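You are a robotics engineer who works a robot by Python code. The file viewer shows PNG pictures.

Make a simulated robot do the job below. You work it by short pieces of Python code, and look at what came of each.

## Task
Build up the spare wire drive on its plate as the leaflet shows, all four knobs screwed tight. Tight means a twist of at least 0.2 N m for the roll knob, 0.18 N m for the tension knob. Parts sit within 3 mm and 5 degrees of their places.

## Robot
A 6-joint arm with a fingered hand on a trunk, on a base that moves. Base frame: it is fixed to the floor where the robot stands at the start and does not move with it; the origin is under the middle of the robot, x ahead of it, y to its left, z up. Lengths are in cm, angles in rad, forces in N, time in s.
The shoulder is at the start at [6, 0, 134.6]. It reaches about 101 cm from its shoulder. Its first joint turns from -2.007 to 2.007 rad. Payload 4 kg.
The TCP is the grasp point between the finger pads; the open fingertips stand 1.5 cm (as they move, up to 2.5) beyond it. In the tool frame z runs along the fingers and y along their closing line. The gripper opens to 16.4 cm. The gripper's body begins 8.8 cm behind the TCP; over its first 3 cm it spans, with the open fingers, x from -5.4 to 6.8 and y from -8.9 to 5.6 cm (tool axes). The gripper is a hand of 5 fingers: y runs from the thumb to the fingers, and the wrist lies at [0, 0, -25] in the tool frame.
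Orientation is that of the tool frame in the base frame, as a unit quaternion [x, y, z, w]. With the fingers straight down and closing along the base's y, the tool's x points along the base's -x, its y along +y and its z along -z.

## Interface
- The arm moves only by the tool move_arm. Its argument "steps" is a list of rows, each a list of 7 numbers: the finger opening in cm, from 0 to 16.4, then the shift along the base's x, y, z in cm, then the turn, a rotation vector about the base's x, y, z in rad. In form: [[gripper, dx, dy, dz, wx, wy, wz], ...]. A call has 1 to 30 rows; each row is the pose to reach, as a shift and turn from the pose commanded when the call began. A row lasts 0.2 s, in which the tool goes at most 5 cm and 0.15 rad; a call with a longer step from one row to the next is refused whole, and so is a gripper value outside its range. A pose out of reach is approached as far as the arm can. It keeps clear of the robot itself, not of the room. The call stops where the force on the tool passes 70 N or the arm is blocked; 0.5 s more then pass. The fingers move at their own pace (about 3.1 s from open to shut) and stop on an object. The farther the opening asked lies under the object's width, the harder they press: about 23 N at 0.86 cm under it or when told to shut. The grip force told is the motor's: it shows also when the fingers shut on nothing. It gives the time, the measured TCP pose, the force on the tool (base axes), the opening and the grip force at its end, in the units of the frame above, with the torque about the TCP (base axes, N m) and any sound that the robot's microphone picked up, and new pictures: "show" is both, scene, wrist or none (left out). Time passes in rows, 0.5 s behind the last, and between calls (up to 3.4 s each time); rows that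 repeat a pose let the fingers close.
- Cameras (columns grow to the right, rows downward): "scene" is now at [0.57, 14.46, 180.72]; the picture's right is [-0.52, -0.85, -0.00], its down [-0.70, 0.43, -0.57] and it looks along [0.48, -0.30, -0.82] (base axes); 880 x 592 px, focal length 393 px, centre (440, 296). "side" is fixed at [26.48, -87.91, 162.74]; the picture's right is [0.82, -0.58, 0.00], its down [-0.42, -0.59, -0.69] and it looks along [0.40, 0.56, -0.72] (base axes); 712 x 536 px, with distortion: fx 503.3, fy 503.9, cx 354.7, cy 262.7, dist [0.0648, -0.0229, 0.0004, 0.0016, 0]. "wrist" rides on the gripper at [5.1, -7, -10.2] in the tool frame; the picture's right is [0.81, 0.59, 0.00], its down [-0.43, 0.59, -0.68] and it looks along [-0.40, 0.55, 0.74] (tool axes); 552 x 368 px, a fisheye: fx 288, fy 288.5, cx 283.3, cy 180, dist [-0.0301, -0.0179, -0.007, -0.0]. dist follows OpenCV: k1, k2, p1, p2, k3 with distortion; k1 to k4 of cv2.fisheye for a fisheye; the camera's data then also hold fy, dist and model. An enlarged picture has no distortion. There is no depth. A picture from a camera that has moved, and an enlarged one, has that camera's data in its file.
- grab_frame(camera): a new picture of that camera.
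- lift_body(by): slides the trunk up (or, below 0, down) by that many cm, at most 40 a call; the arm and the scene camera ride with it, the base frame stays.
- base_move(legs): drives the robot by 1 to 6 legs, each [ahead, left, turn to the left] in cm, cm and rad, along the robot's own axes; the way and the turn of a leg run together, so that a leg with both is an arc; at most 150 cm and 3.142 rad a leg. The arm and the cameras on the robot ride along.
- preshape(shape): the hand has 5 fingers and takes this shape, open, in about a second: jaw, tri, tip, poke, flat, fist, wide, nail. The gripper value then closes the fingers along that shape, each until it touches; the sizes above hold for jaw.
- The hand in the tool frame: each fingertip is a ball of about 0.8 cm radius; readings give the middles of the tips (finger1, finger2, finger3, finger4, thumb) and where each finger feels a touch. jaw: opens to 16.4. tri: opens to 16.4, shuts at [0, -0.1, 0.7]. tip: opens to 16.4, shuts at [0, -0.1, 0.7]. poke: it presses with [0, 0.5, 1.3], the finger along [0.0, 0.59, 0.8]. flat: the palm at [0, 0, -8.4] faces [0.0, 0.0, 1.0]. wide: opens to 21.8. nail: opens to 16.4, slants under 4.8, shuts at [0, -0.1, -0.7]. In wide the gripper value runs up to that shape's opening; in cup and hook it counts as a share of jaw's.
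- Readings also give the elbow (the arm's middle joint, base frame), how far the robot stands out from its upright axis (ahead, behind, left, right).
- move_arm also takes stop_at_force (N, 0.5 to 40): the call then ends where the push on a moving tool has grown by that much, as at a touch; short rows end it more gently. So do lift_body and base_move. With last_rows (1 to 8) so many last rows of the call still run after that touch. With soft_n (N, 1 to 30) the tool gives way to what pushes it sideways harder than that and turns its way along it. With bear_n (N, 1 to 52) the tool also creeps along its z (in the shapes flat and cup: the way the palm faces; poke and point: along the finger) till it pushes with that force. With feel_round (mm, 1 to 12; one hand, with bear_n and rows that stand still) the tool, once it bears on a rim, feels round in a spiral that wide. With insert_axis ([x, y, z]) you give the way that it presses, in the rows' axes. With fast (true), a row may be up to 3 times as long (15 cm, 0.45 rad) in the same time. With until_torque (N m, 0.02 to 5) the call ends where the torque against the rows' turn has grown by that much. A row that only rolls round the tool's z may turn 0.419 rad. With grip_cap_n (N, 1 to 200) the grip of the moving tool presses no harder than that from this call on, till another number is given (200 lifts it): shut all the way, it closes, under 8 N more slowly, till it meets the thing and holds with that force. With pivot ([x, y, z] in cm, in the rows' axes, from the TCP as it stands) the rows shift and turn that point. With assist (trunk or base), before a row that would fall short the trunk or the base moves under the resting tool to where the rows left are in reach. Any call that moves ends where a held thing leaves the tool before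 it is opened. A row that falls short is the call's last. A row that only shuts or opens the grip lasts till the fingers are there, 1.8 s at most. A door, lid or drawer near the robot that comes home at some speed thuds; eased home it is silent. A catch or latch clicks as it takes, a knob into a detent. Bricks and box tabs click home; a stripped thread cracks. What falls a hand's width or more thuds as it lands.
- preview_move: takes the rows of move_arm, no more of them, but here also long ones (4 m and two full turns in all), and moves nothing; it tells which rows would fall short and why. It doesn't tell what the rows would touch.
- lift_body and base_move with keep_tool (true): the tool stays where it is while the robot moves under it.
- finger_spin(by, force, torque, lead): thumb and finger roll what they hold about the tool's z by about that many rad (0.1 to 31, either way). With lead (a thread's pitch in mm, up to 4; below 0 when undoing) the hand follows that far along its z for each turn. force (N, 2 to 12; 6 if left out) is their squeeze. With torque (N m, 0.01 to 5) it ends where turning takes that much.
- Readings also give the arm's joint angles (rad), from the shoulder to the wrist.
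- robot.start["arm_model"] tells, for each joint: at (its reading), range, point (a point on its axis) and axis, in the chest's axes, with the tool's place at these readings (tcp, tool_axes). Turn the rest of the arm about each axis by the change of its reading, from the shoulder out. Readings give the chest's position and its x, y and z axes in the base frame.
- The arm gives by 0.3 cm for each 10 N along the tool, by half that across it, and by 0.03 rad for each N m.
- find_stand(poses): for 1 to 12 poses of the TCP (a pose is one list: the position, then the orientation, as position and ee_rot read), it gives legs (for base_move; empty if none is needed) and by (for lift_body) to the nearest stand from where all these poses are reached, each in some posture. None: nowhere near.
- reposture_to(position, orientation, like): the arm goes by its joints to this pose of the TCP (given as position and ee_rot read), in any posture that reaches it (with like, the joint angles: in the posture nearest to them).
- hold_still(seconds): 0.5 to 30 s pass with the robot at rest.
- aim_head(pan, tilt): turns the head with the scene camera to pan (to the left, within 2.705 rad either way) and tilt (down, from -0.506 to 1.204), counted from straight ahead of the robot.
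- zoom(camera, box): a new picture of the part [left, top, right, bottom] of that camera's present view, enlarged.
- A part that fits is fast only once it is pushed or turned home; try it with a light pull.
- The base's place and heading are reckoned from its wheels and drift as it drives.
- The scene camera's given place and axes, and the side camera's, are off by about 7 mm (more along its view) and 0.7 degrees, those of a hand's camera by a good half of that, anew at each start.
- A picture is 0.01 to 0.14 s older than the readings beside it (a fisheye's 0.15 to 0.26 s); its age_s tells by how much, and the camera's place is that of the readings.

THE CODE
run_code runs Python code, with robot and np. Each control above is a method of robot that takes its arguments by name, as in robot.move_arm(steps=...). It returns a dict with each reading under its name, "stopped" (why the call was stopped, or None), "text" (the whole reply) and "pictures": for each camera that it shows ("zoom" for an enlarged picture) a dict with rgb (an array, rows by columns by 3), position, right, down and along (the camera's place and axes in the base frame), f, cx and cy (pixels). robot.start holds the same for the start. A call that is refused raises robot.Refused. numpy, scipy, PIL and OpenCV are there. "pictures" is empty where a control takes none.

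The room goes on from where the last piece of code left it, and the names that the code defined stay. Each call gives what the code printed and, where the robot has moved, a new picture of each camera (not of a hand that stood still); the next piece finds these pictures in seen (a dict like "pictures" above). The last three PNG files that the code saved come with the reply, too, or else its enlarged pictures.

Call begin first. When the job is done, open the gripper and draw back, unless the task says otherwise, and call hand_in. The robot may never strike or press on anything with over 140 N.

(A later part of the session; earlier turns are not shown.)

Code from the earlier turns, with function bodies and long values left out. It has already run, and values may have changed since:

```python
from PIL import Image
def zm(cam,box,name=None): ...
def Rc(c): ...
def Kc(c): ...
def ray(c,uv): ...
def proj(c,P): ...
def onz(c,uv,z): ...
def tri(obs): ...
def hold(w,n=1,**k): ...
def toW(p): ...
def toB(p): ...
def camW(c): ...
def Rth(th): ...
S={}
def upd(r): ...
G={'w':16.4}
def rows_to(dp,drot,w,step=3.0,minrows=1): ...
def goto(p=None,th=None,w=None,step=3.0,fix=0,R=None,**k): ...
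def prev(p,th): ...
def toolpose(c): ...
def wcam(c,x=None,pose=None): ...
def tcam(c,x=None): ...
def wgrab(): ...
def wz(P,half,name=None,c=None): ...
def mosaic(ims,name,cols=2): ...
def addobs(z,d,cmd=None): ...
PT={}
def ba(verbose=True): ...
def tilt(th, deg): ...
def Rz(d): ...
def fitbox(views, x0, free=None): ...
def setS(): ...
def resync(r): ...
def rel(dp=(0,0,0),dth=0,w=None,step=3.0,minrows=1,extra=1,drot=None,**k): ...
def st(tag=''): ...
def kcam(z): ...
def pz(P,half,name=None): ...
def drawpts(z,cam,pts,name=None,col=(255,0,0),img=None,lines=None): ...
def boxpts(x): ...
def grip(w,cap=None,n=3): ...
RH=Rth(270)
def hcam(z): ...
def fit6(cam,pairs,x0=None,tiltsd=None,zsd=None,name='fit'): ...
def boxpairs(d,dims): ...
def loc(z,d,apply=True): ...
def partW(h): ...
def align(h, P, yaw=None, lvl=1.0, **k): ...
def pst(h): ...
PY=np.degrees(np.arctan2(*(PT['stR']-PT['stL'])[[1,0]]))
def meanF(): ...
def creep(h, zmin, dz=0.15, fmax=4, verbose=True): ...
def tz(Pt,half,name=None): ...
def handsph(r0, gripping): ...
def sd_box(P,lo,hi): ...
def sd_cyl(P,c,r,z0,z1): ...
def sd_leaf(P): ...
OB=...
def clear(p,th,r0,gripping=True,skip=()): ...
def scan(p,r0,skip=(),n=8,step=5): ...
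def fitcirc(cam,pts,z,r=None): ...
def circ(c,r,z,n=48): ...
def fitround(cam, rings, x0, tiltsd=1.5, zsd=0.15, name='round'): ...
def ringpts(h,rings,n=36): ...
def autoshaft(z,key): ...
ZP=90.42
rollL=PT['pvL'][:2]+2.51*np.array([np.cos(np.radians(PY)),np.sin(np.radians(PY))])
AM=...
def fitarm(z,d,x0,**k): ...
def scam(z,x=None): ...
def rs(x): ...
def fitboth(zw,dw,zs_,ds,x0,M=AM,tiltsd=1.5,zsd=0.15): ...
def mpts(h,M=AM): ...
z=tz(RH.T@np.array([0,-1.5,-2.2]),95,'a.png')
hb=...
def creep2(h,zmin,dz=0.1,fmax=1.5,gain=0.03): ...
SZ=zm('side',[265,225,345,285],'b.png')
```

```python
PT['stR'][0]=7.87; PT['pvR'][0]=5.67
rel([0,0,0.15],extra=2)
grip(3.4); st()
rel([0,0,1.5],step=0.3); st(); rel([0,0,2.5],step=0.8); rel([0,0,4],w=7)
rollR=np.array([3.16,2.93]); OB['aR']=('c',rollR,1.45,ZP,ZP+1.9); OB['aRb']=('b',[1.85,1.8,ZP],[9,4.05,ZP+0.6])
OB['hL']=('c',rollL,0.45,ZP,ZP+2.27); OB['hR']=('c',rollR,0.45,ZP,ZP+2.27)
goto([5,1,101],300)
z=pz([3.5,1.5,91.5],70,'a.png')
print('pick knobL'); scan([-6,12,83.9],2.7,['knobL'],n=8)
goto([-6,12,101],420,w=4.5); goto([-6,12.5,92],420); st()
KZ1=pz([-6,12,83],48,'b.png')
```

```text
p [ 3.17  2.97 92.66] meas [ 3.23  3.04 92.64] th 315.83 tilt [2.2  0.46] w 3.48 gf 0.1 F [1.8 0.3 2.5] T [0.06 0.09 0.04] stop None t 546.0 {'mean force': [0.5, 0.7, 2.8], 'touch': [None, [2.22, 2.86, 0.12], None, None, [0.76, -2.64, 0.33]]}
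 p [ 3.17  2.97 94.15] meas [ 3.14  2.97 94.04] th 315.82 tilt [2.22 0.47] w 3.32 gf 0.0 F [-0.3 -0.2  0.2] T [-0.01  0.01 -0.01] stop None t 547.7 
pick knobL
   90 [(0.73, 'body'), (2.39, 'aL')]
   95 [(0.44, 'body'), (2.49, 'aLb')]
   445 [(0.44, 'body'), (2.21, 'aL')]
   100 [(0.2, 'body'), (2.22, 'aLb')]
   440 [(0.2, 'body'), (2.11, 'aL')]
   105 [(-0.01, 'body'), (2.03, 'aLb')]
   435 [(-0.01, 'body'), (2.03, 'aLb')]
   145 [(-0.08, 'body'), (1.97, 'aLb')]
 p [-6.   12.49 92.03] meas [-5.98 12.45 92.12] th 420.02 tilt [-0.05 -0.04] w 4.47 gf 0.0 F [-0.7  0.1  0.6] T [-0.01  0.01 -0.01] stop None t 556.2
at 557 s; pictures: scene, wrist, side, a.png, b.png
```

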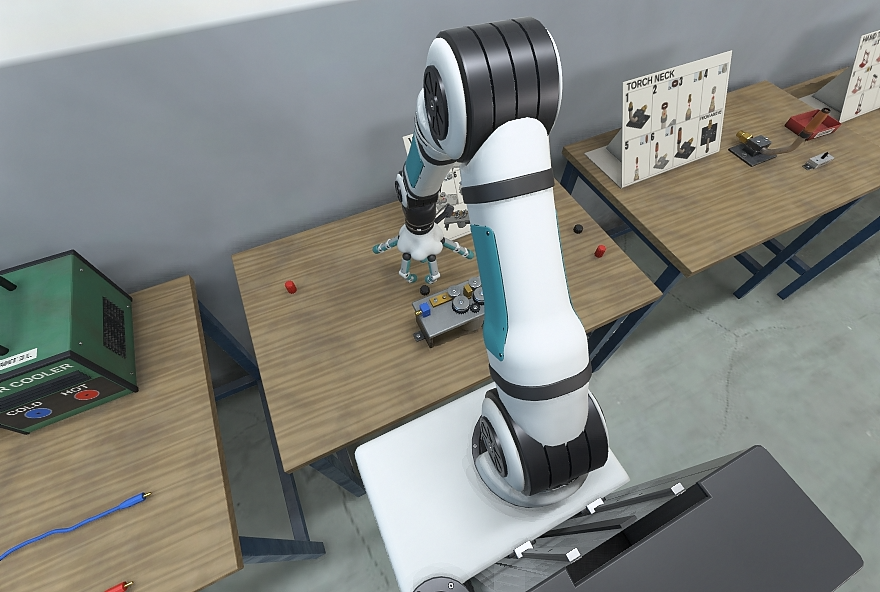

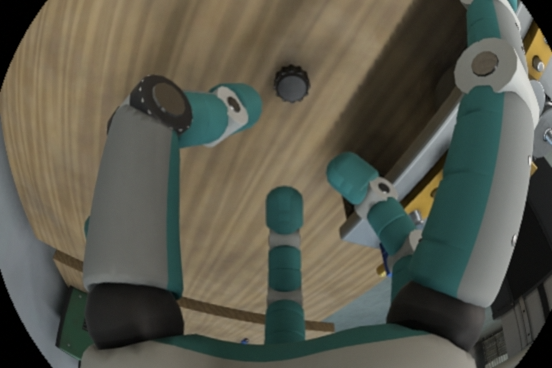

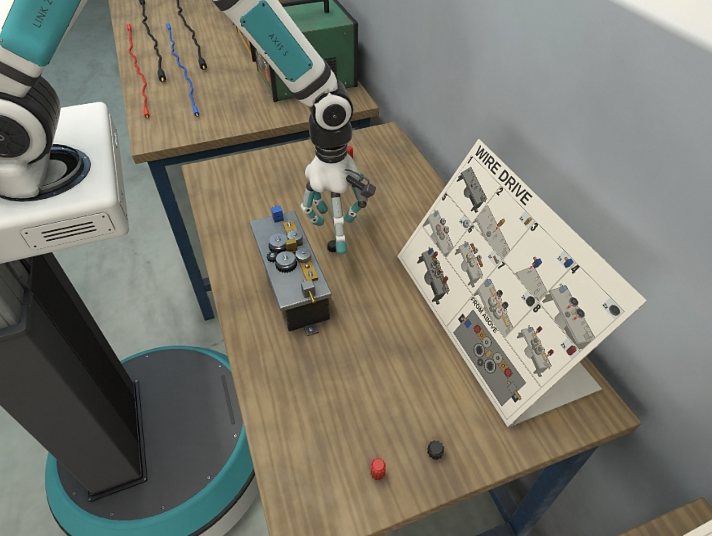

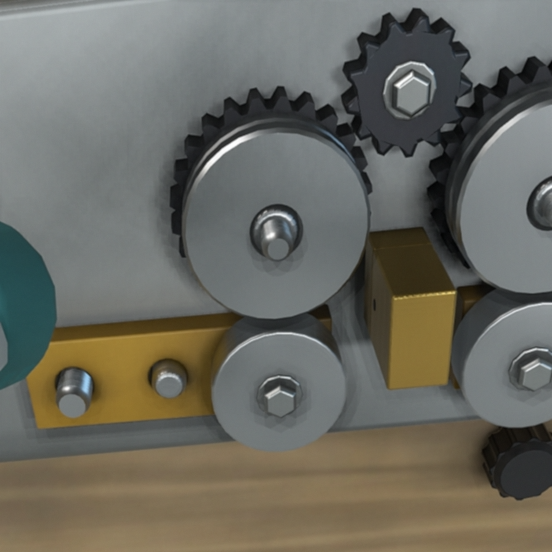

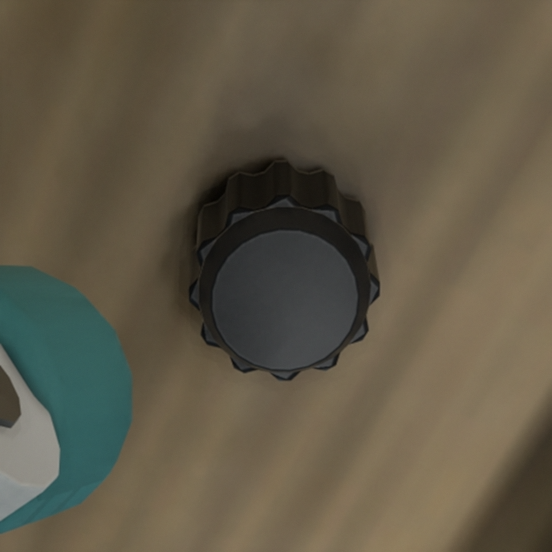

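```python
goto([-6,13,101],420,w=3.4); goto(None,97); goto([-6,12.3,89],97,step=2); st(); print(S['r']['joint angles'])
KZ2=pz([-6,12,83],48,'a.png')
for zz in(83.7,83.9,84.1): print(zz,fitcirc(KZ1['K'],[(212,298),(357,298),(285,230),(285,369)],zz),fitcirc(KZ1['K'],[(189,291),(381,289),(285,195),(285,380)],zz-0.2))
print(onz(KZ1['K'],(281,159),82.07),[onz(KZ1['K'],(285,195),zz) for zz in(83.5,83.7,83.9)])
```

```text
p [-6.   12.28 88.98] meas [-6.01 12.24 88.94] th 96.97 tilt [ 0.08 -0.06] w 3.44 gf 0.0 F [-0.1 -0.2  0.2] T [ 0.   -0.01  0.  ] stop None t 569.7 
[0.11, 0.649, 0.0, 1.974, -0.007, 0.518, 2.913]
83.7 [-5.697 11.974  0.977  0.001] [-5.644 11.986  1.3    0.001]
83.9 [-5.617 12.016  0.966  0.001] [-5.565 12.028  1.286  0.001]
84.1 [-5.537 12.058  0.956  0.001] [-5.487 12.069  1.272  0.001]
[-4.516 12.535 82.07 ] [array([-4.466, 12.533, 83.5  ]), array([-4.4  , 12.569, 83.7  ]), array([-4.334, 12.605, 83.9  ])]
at 570 s; pictures: scene, wrist, side, a.png
```

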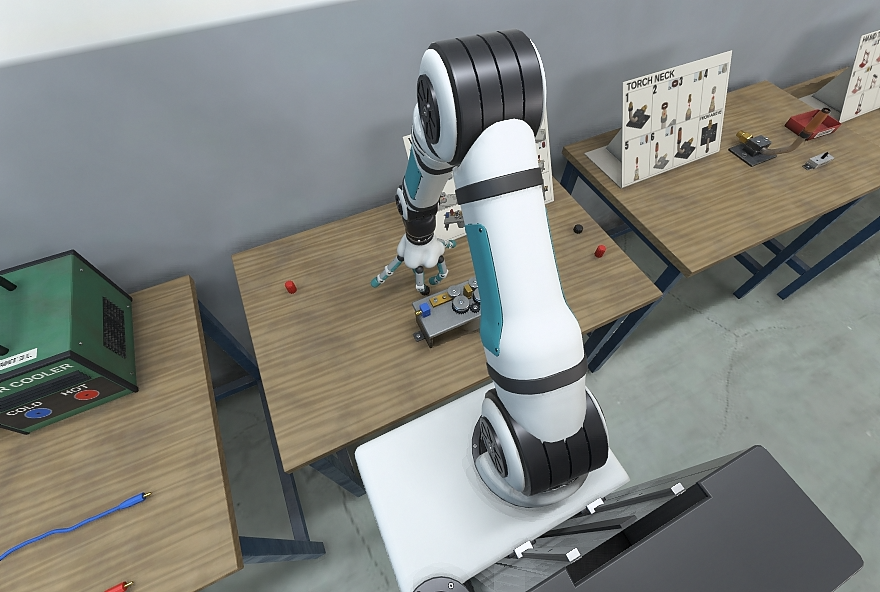

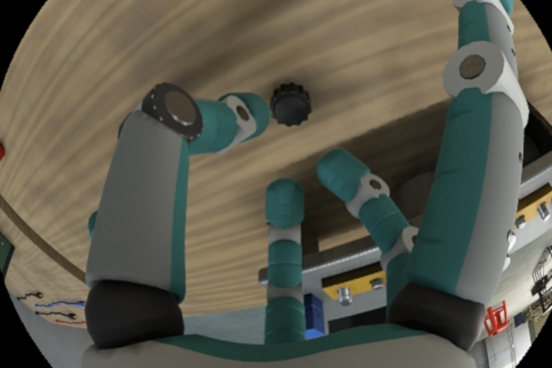

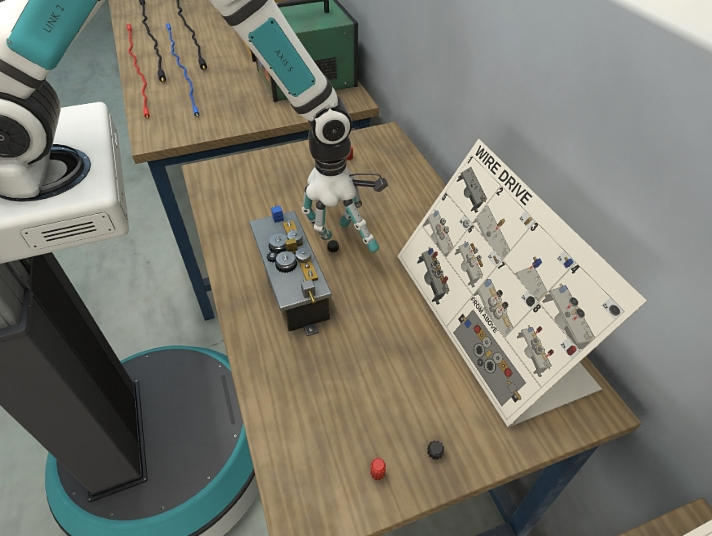

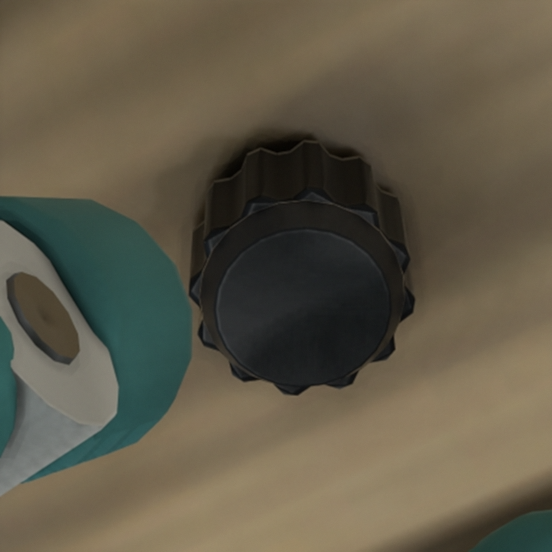

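```python
for zz in(83.5,83.7,83.9): print(zz,fitcirc(KZ1['K'],[(212,298),(357,298),(285,230),(285,369)],zz),fitcirc(KZ2['K'],[(217,308),(390,308),(304,229),(303,386)],zz))
kc=fitcirc(KZ2['K'],[(217,308),(390,308),(304,229),(303,386)],83.68)
print(clear([kc[0],kc[1],83.75],97,2.45,skip=['knobL']))
goto([kc[0],kc[1],86.5],97,step=1,stop_at_force=3); st()
z=pz([kc[0],kc[1],83],48); drawpts(z,z['K'],circ(kc,.98,83.68,16),'a.png')
goto([kc[0],kc[1],83.75],97,step=0.5,stop_at_force=3); st()
z=pz([kc[0],kc[1],83],60); drawpts(z,z['K'],circ(kc,.98,83.68,16),'b.png')
```

```text
83.5 [-5.777 11.932  0.987  0.001] [-5.694 11.876  0.997  0.003]
83.7 [-5.697 11.974  0.977  0.001] [-5.645 11.975  0.984  0.003]
83.9 [-5.617 12.016  0.966  0.001] [-5.597 12.074  0.971  0.003]
[(0.52, 'body'), (2.47, 'aLb')]
 p [-5.64 11.97 86.51] meas [-5.62 11.98 86.56] th 96.98 tilt [ 0.06 -0.01] w 3.44 gf 0.0 F [ 0.7  1.2 -0.9] T [-0.02 -0.03  0.  ] stop None t 571.7 
 p [-5.65 11.96 83.75] meas [-5.67 11.96 83.75] th 97.00 tilt [-0.06 -0.01] w 3.44 gf 0.1 F [ 0.8 -0.2  0.3] T [-0.    0.01  0.02] stop None t 573.8
at 574 s; pictures: scene, wrist, side, a.png, b.png
```

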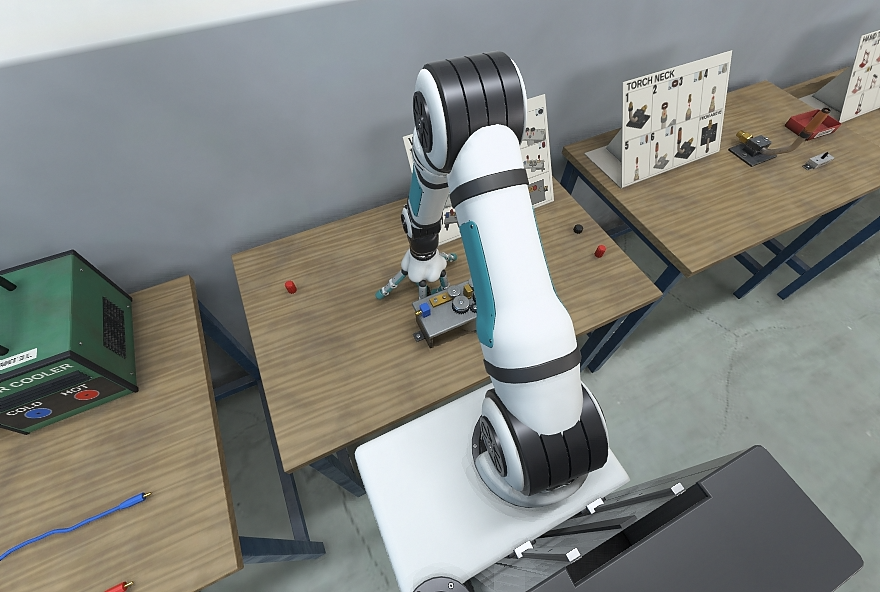

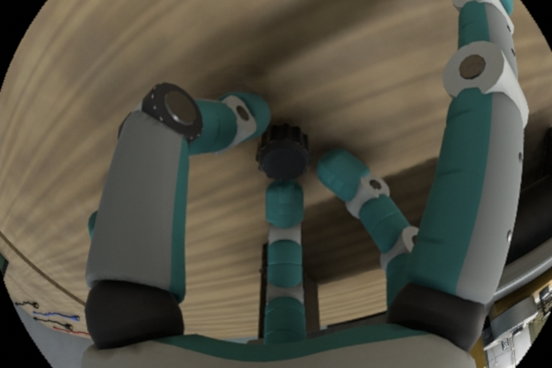

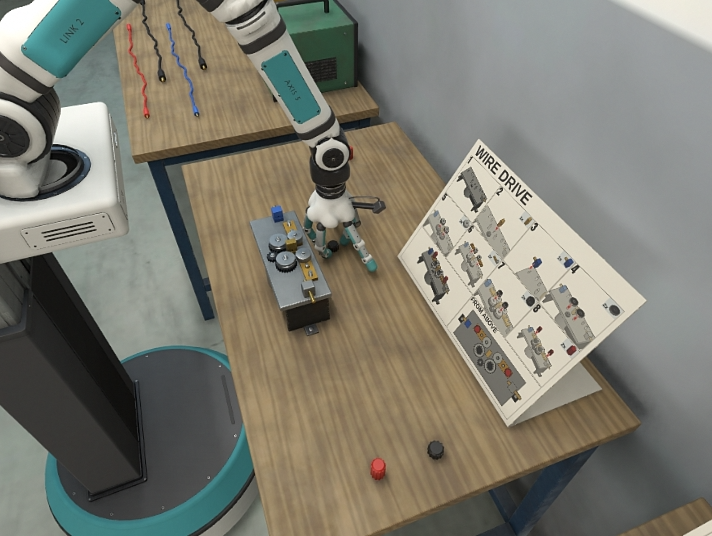

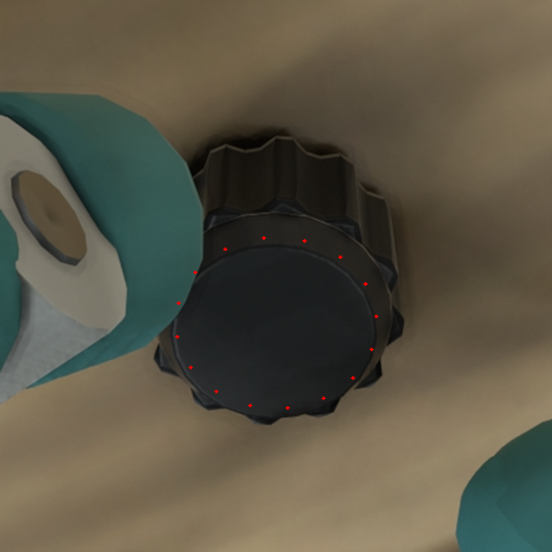

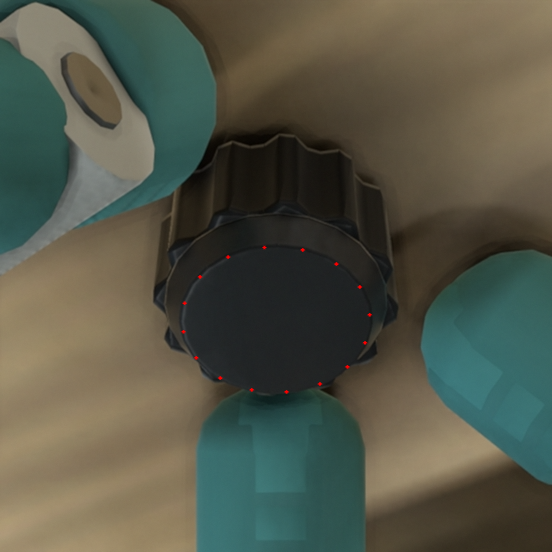

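```python
print('rib foot',np.linalg.norm(onz(z['K'],(284,134),82.07)[:2]-kc[:2]))
grip(1.2,cap=10,n=6); st()
rel([0,0.3,0.8],step=0.3,extra=3); st()
rel([0,1,4],step=1); st(); assert S['w']>2 and 'touch' in S['r']
goto([None,13.5,100],None,step=2); goto(None,311)
OB.pop('knobL')
print('knob on L'); scan([*PT['shL'][:2],ZP+2+1.67],2.25,['body','rL'],n=8)
goto([PT['shL'][0],PT['shL'][1],100],311,step=2); goto([None,None,96.3],step=1.5); st()
z0=tz([0,0,0.8],48,'a.png')
z=tz([0,0,4],90,'b.png')
print({k:proj(z['K'],v).round().astype(int).tolist() for k,v in PT.items()})
```

```text
rib foot 1.2929228052587933
 p [-5.65 11.96 83.75] meas [-5.67 11.96 83.77] th 97.00 tilt [-0.06 -0.01] w 2.16 gf 7.6 F [-0.2 -0.3  0.5] T [ 0.    0.   -0.01] stop None t 576.5 {'mean force': [0.3, 0.2, 0.1], 'touch': [None, [0.77, 0.95, 0.61], [-0.67, 1.01, 0.64], None, [-0.11, -1.36, 0.55]]}
 p [-5.66 12.28 84.57] meas [-5.69 12.34 84.66] th 96.99 tilt [-0.11 -0.02] w 2.16 gf 7.4 F [-1.1 -0.1  0.2] T [-0.02  0.01 -0.01] stop None t 577.8 {'mean force': [-0.1, -0.3, 0.0], 'touch': [None, [0.77, 1.06, 0.58], [-0.74, 0.96, 0.8], None, [-0.05, -1.31, 0.69]]}
 p [-5.67 13.28 88.59] meas [-5.74 13.32 88.72] th 96.99 tilt [-0.14 -0.03] w 2.19 gf 7.3 F [ 0.7 -0.   0. ] T [-0.03 -0.02  0.  ] stop None t 579.4 {'touch': [None, [0.81, 1.01, 0.6], [-0.74, 1.05, 0.75], None, [-0.11, -1.36, 0.64]]}
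knob on L
   130 [(0.63, 'aL'), (0.66, 'mid')]
   345 [(0.6, 'aL'), (0.7, 'mid')]
   125 [(0.52, 'aL'), (0.85, 'mid')]
   350 [(0.51, 'mid'), (0.72, 'aL')]
   340 [(0.5, 'aL'), (0.89, 'mid')]
   135 [(0.47, 'mid'), (0.75, 'aL')]
   120 [(0.44, 'aL'), (0.86, 'hL')]
   335 [(0.43, 'aL'), (0.83, 'hL')]
 p [-2.26 -0.47 96.3 ] meas [-2.21 -0.35 96.31] th 310.97 tilt [ 0.03 -0.09] w 2.26 gf 7.1 F [ 1.1 -0.3  1. ] T [-0.05  0.04  0.  ] stop None t 590.7 {'touch': [None, [0.76, 0.96, 0.63], [-0.85, 1.0, 0.56], None, [-0.08, -1.4, 0.73]]}
{'hex': [149, 187], 'mB': [155, 360], 'mF': [154, 324], 'shL': [276, 328], 'shR': [3, 307], 'bB': [592, 393], 'bF': [608, 360], 'pvL': [363, 420], 'pvR': [-62, 390], 'stL': [453, 440], 'stR': [-164, 396]}
at 592 s; pictures: scene, wrist, side, a.png, b.png
```

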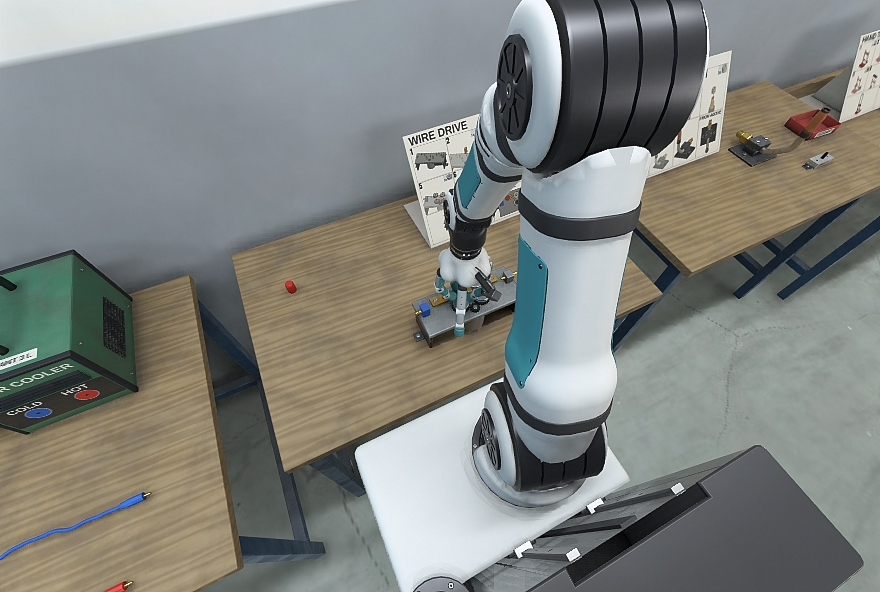

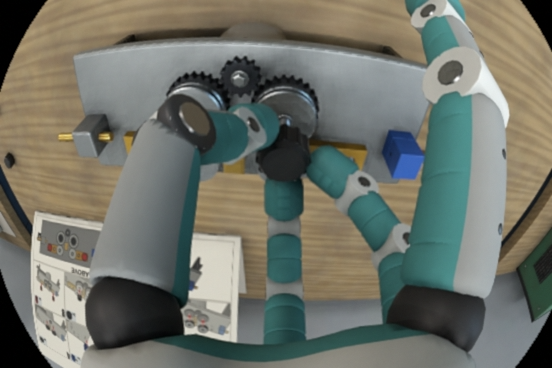

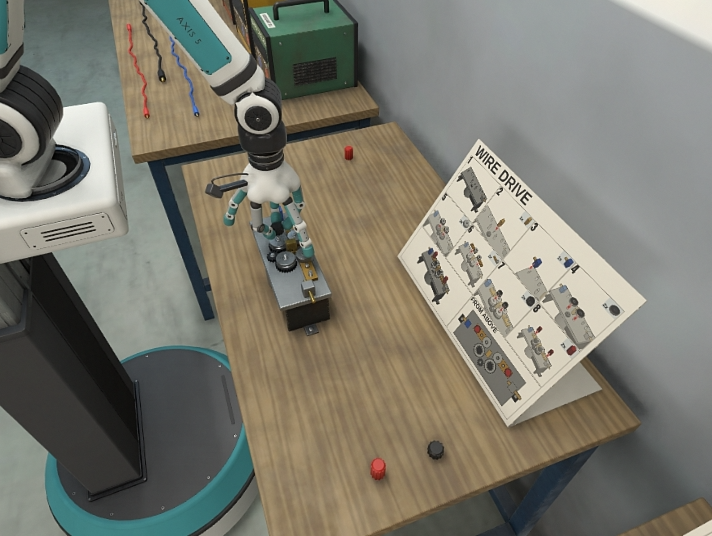

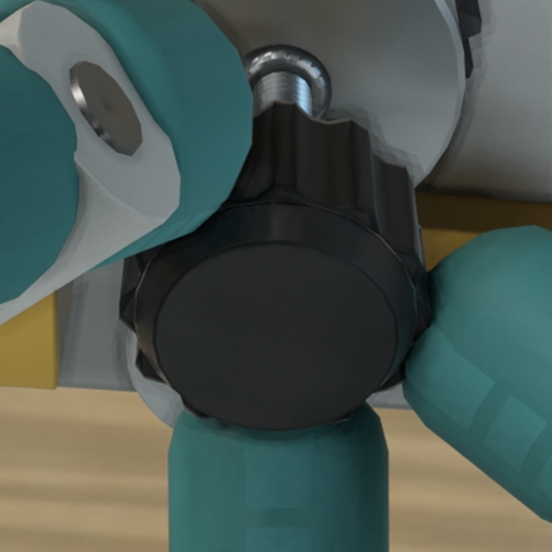

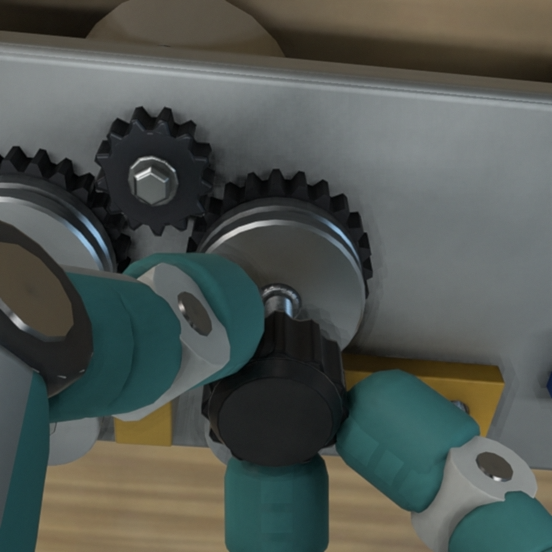

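```python
PT['sdL']=np.r_[PT['shL'][:2],92.47]; PT['sdR']=np.r_[PT['shR'][:2],92.47]
print(proj(z['K'],PT['sdL']))
loc(z,dict(hex=(152,189)))
print(proj(kcam(z),PT['sdL']),proj(kcam(z0),PT['sdL']))
hk=fitround(hcam(z0),[(0.98,1.6,[(156,336),(396,336),(276,241),(276,431)]),(1.295,0,[(285,101),(352,120),(406,166)])],[0,0,-1.68,0,0,0],tiltsd=1.5,zsd=0.06); pst(hk)
align(hk,[PT['shL'][0],PT['shL'][1],93.6],lvl=0.7,step=0.4,extra=3); pst(hk); st()
z0=tz([0,0,1.5],52); im=(255*(z0['rgb']/255.)**0.6).astype(np.uint8); drawpts(z0,hcam(z0),ringpts(hk,[(0.98,1.6),(1.295,0)],n=24),img=im); drawpts(z0,z0['K'],circ(PT['shL'],1.787,92.45,48),'a.png',col=(0,255,0),img=im)
z=tz([0,0,4],90,'b.png')
print({k:proj(z['K'],PT[k]).round(1).tolist() for k in('hex','stL')})
```

```text
[276.194 307.159]
loc dp [ 0.055 -0.028 -0.005] deg [-0.004 -0.009  0.001] rms 0.11
[278.701 308.63 ] [283.206  97.551]
round [ 0.008  0.037 -1.608  1.363 -0.387] sd [0.019 0.035 0.04  0.799 0.707] res [ 0.05  0.03  0.05  0.13  0.11 -0.06  0.05]
part at [-2.218 -0.467 94.69 ] yaw 40.96 lean [ 0.564 -1.184]
part at [-2.269 -0.497 93.604] yaw 40.96 lean [ 0.17  -0.353]
 p [-2.26 -0.5  95.21] meas [-2.26 -0.52 95.31] th 310.97 tilt [ 0.43 -0.93] w 2.26 gf 6.8 F [0.9 0.  0.9] T [-0.03 -0.03  0.02] stop None t 592.9 {'mean force': [-0.0, -0.0, -0.1], 'touch': [None, [0.77, 0.96, 0.66], [-0.74, 1.04, 0.67], None, [-0.12, -1.31, 0.58]]}
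{'hex': [143.4, 214.1], 'stL': [461.4, 474.7]}
at 594 s; pictures: scene, wrist, side, a.png, b.png
```

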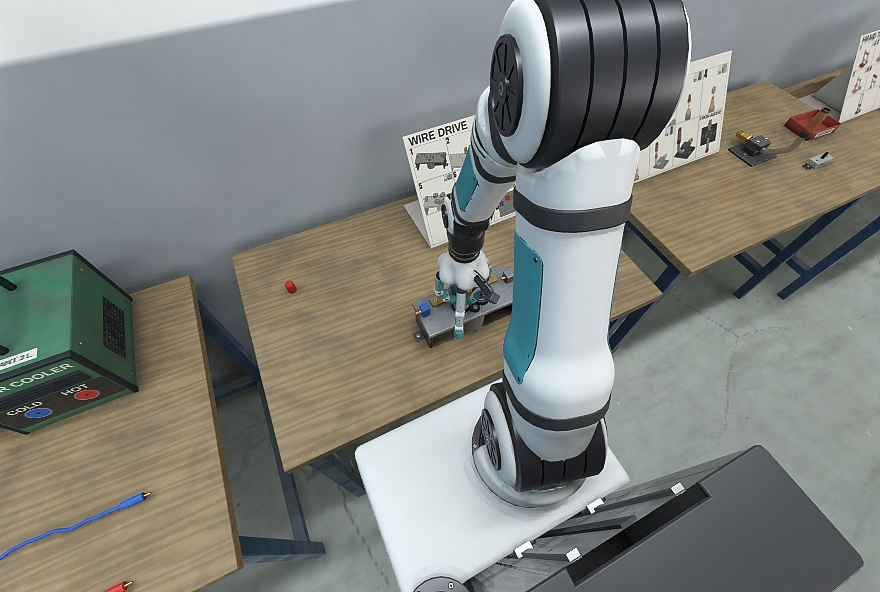

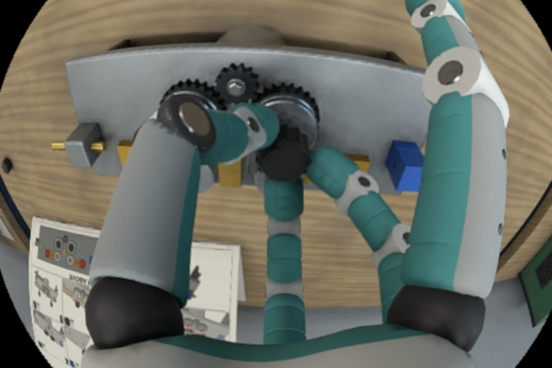

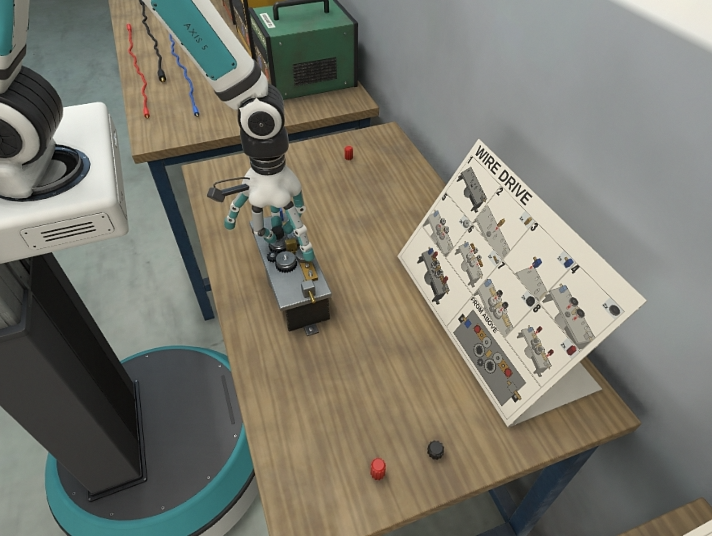

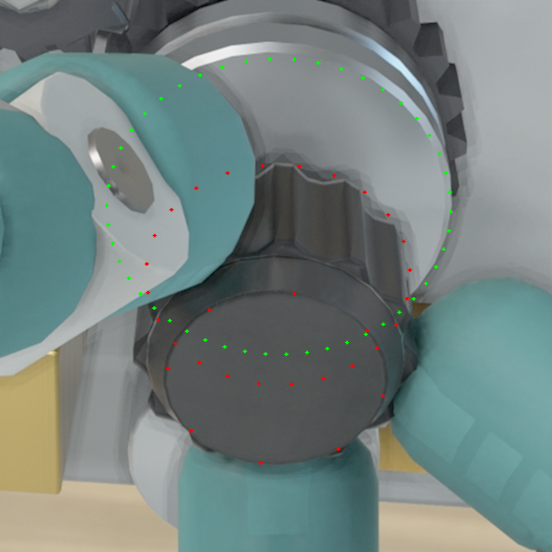

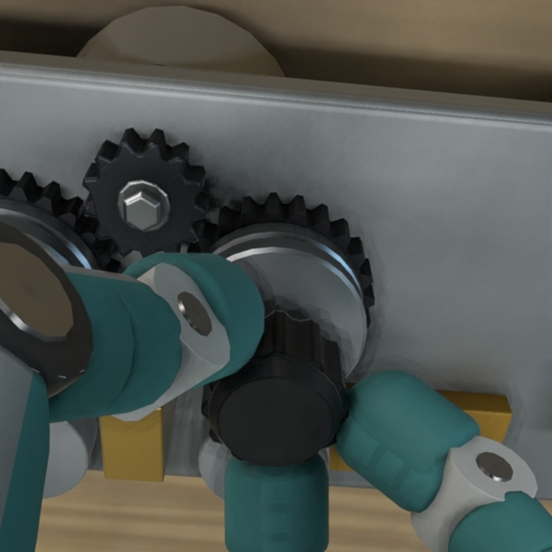

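```python
loc(z,dict(hex=(143,211)))
align(hk,[PT['shL'][0],PT['shL'][1],93.45],lvl=0,extra=3)
creep2(hk,92.4,dz=0.08,fmax=2.0); st()
z0=tz([0,0,1.5],52); im=(255*(z0['rgb']/255.)**0.6).astype(np.uint8); drawpts(z0,hcam(z0),ringpts(hk,[(0.98,1.6),(1.295,0)],n=24),img=im); drawpts(z0,z0['K'],circ(PT['shL'],1.787,92.45,48),'a.png',col=(0,255,0),img=im)
zm('side',[245,205,325,265],'b.png')
```

```text
loc dp [-0.008  0.048  0.02 ] deg [ 0.005 -0.001  0.004] rms 0.09
part [-2.27 -0.5  93.38] F [-0.2  0.4 -0.3] T [-0.02  0.   -0.01] w 2.3  
part [-2.27 -0.49 93.3 ] F [-0.   0.7 -0.2] T [-0.02 -0.01  0.  ] w 2.22  
part [-2.27 -0.47 93.22] F [-0.4  0.1 -0.2] T [-0.01 -0.05  0.  ] w 2.22  
part [-2.27 -0.47 93.15] F [-0.3  0.3 -0.2] T [ 0.02 -0.03  0.03] w 2.24  
part [-2.26 -0.48 93.06] F [-0.7  0.8  0.4] T [-0.03 -0.05  0.01] w 2.3  
part [-2.27 -0.46 92.97] F [ 0.6 -1.1  1.4] T [-0.02 -0.01 -0.02] w 2.33  
part [-2.25 -0.5  92.9 ] F [ 0.7 -0.1  1.9] T [0.01 0.04 0.01] w 2.32  
part [-2.25 -0.5  92.82] F [0.6 0.3 3.8] T [ 0.05 -0.04 -0.02] w 2.32  
 p [-2.24 -0.51 94.42] meas [-2.24 -0.53 94.6 ] th 310.95 tilt [ 0.42 -0.95] w 2.32 gf 10.2 F [0.1 1.3 3.7] T [ 0.05 -0.04 -0.02] stop None t 604.3 {'mean force': [0.6, 0.3, 3.8], 'touch': [None, [0.79, 0.99, 0.57], [-0.78, 1.0, 0.62], None, [-0.12, -1.32, 0.67]]}
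at 605 s; pictures: scene, wrist, side, a.png, b.png
```

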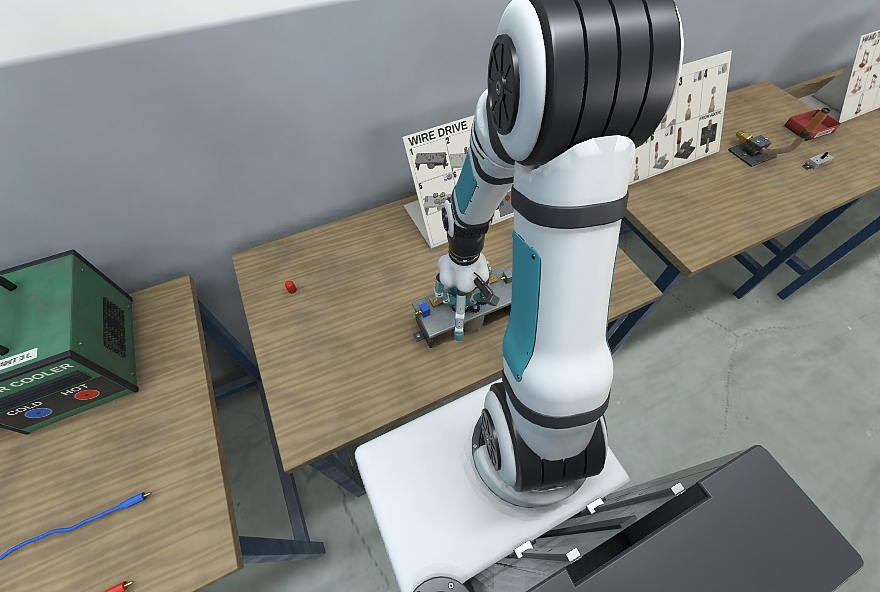

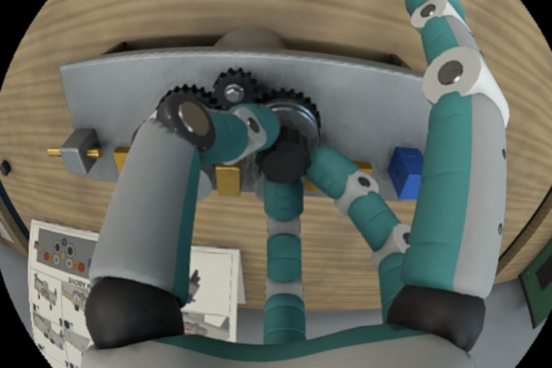

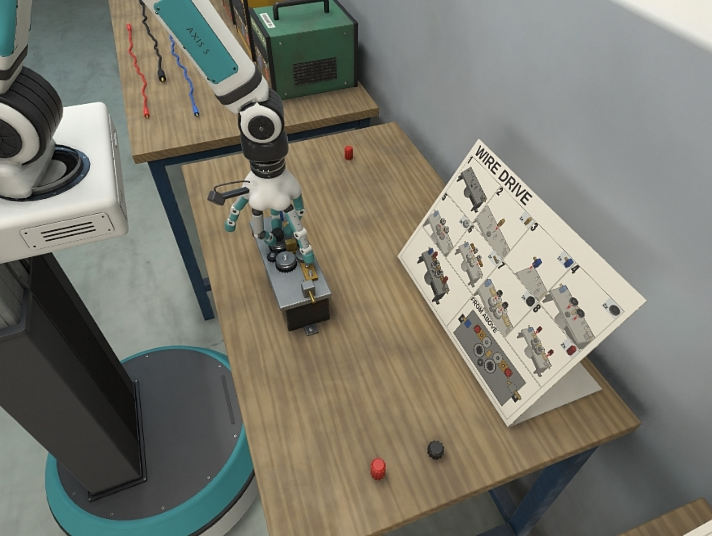

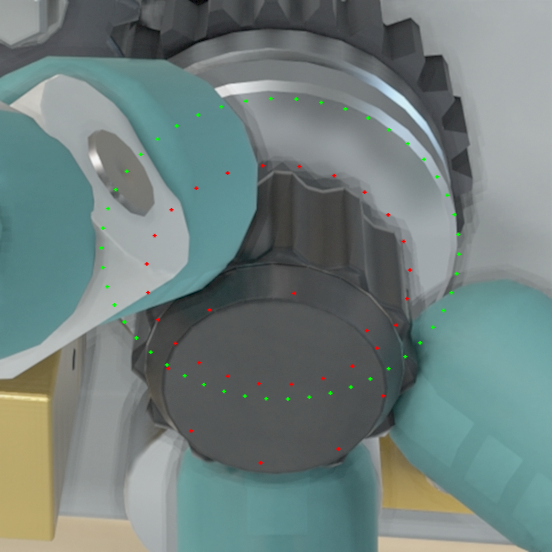

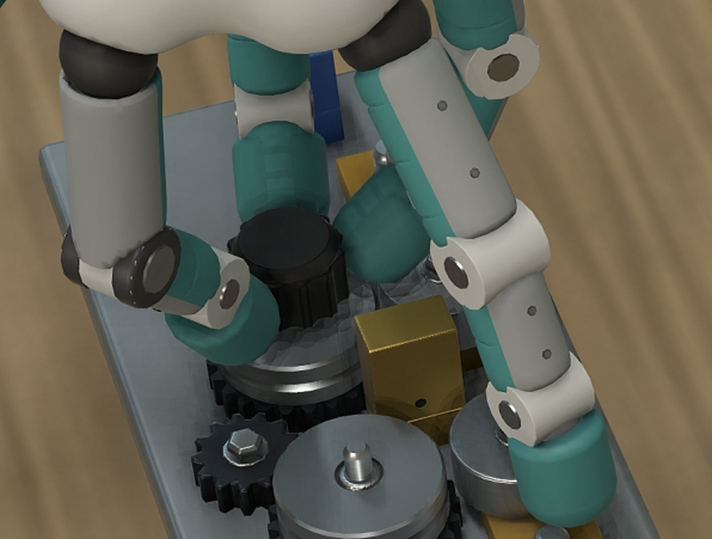

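```python
for d in ([0.1,0,0],[-0.2,0,0],[0.1,0.1,0],[0,-0.2,0],[0,0.1,0]):
    rel(d,extra=4); print(d,meanF().round(1))
for th in (270,280,290,300,350,360): print(th,clear([*PT['shL'][:2],94.5],th,2.0,skip=['body','rL']))
for i in range(3):
    rel(dth=-9,extra=4); print(S['th'].round(1),S['mp'].round(2),meanF().round(1),S['T'].round(2),S['r'].get('heard',''))
z0=tz([0,0,1.5],52); Image.fromarray((255*(z0['rgb']/255.)**0.6).astype(np.uint8)).save('a.png')
```

```text
[0.1, 0, 0] [-2.6  0.4  4.6]
[-0.2, 0, 0] [1.  0.1 3. ]
[0.1, 0.1, 0] [ 0.6 -0.7  3.5]
[0, -0.2, 0] [-0.1  1.9  2.9]
[0, 0.1, 0] [-0.5  0.3  2.8]
270 [(0.08, 'mid'), (0.92, 'aL')]
280 [(0.39, 'mid'), (0.82, 'aL')]
290 [(0.73, 'mid'), (0.77, 'aL')]
300 [(0.76, 'aL'), (0.79, 'hL')]
350 [(0.47, 'mid'), (1.01, 'shLt')]
360 [(0.13, 'mid'), (1.01, 'shLt')]
302.0 [-2.2  -0.51 94.59] [0.8 0.9 3.2] [ 0.05 -0.02  0.02] 
293.0 [-2.22 -0.52 94.59] [0.1 1.3 4.7] [0.08 0.02 0.05] 
284.0 [-2.22 -0.5  94.6 ] [-0.5  1.4  2.9] [-0.01  0.01  0.04]
at 615 s; pictures: scene, wrist, side, a.png
```

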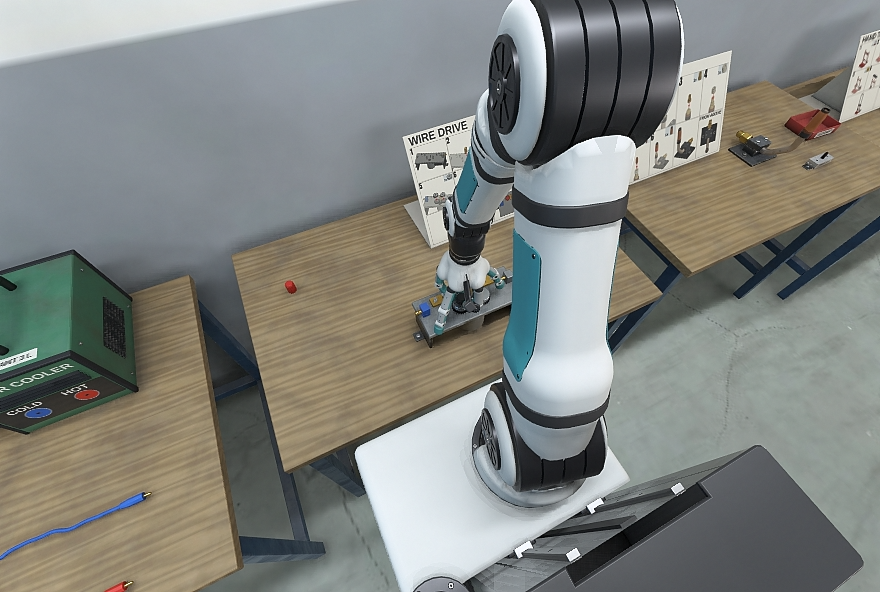

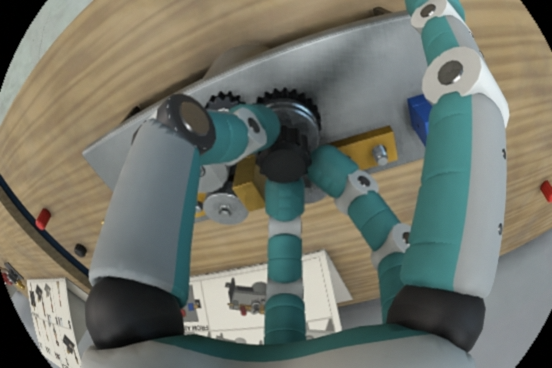

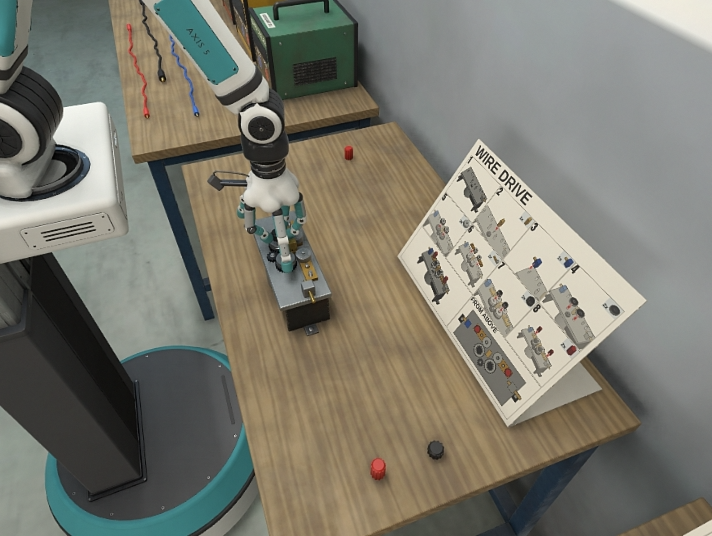

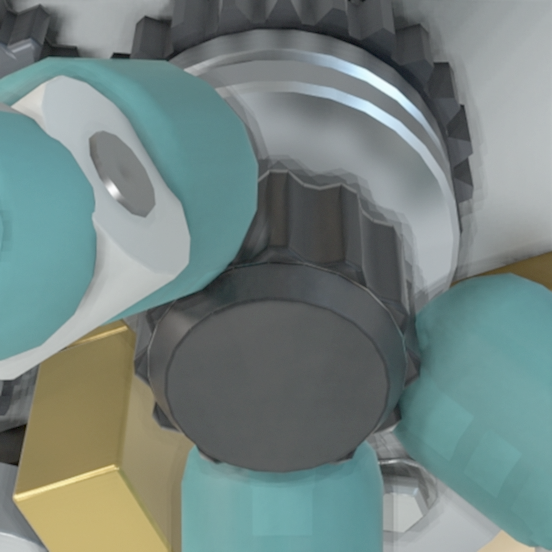

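```python
for i in range(4):
    rel([0,0,0.1],extra=4); print(S['p'].round(2),S['mp'].round(2),meanF().round(1),S['r'].get('heard',''))
    if meanF()[2]<-1.8: break
```

```text
[-2.24 -0.51 94.52] [-2.22 -0.5  94.6 ] [-0.1  1.5  2.7] 
[-2.27 -0.53 94.62] [-2.39 -0.66 94.61] [-0.3  1.6  1.3] 
[-2.29 -0.55 94.71] [-2.4  -0.64 94.64] [-0.7  0.7 -0.4] 
[-2.29 -0.55 94.81] [-2.35 -0.45 94.69] [-0.5 -0.1 -3.4]
at 619 s; pictures: scene, wrist, side
```

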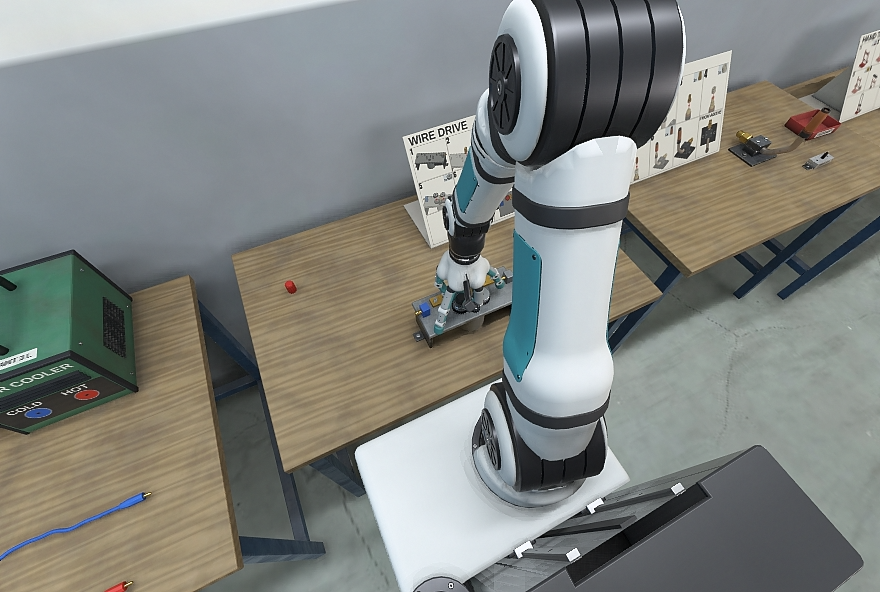

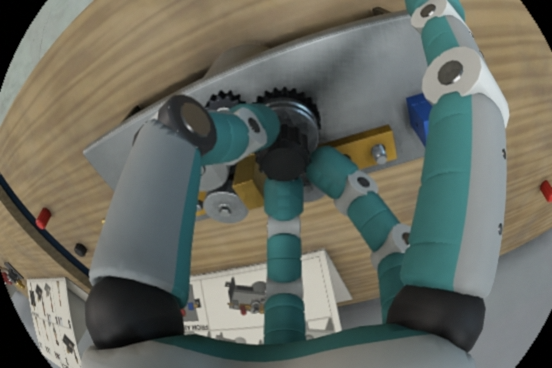

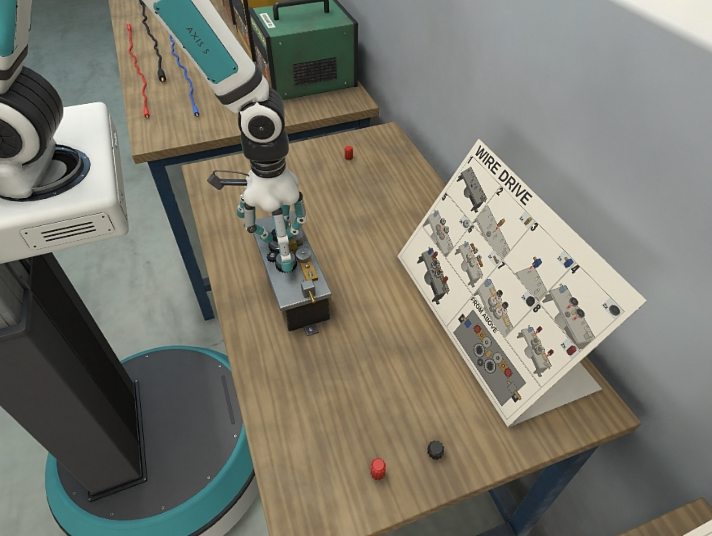

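```python
rel([0,0,-0.15],extra=3); grip(3.1); 
goto([PT['shL'][0],PT['shL'][1],94.62],318,step=0.5); st()
def kview(name,P):
    z=tz([0,0,1.5],56); im=(255*(z['rgb']/255.)**0.6).astype(np.uint8); drawpts(z,z['K'],circ(P,1.787,92.45,48),name,col=(0,255,0),img=im); return z
za=kview('a.png',PT['shL']); s0=zm('side',[245,205,325,265])
r=robot.finger_spin(by=6.28,force=6,torque=0.1,lead=1.0); print(r['text']); resync(r); G['w']=r['width']
zb=kview('b.png',PT['shL']); s1=zm('side',[245,205,325,265])
mosaic([s0['rgb'][150:450,150:500],s1['rgb'][150:450,150:500]],'c.png')
```

```text
p [-2.27 -0.49 94.63] meas [-2.25 -0.46 94.66] th 318.03 tilt [-0.   -0.02] w 2.96 gf 0.0 F [ 0.2  0.7 -0.4] T [ 0.02 -0.01 -0.01] stop None t 623.3 
time_s: 647.4
position: [56.73, -20.06, 95.08]
ee_rot: [0.984, 0.176, -0.005, 0.001]
force: [2.4, -0.2, 0.6]
wrist_torque: [-0.02, 0.02, 0.05]
width: 2.1
gripper_force: 5.5
shape: tip
fingertips: [[9.99, -3.29, 0.0], [0.89, 1.29, 0.62], [-0.98, 1.83, 0.6], [-8.94, -2.86, 0.49], [-0.01, -1.81, 0.71]]
touch: [-, [0.34, 0.86, 0.65], [-0.94, 1.37, 0.88], -, [-0.11, -1.19, 0.77]]
joint angles: [0.246, 0.304, 0.0, 2.356, -0.01, 0.489, 0.721]
elbow: [37.29, -9.32, 153.98]
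trunk travel left (down, up): [-74.4, 24.6]
robot x, y, heading: [19.41, -1.03, -0.255]
stands out: [48.9, 34.7, 30.8, 30.8]
chest position: [19.39, -0.94, 121.62]
chest axes: [[0.9668, -0.2556, -0.0011], [0.2556, 0.9668, -0.0005], [0.0012, 0.0002, 1.0]]
head pan, tilt: [-0.449, 1.002]
heard: pop
fingers rolled: 1.745
strokes: 4
stopped: it has come off its thread and is still held
at 648 s; pictures: scene, wrist, side, a.png, b.png, c.png
```

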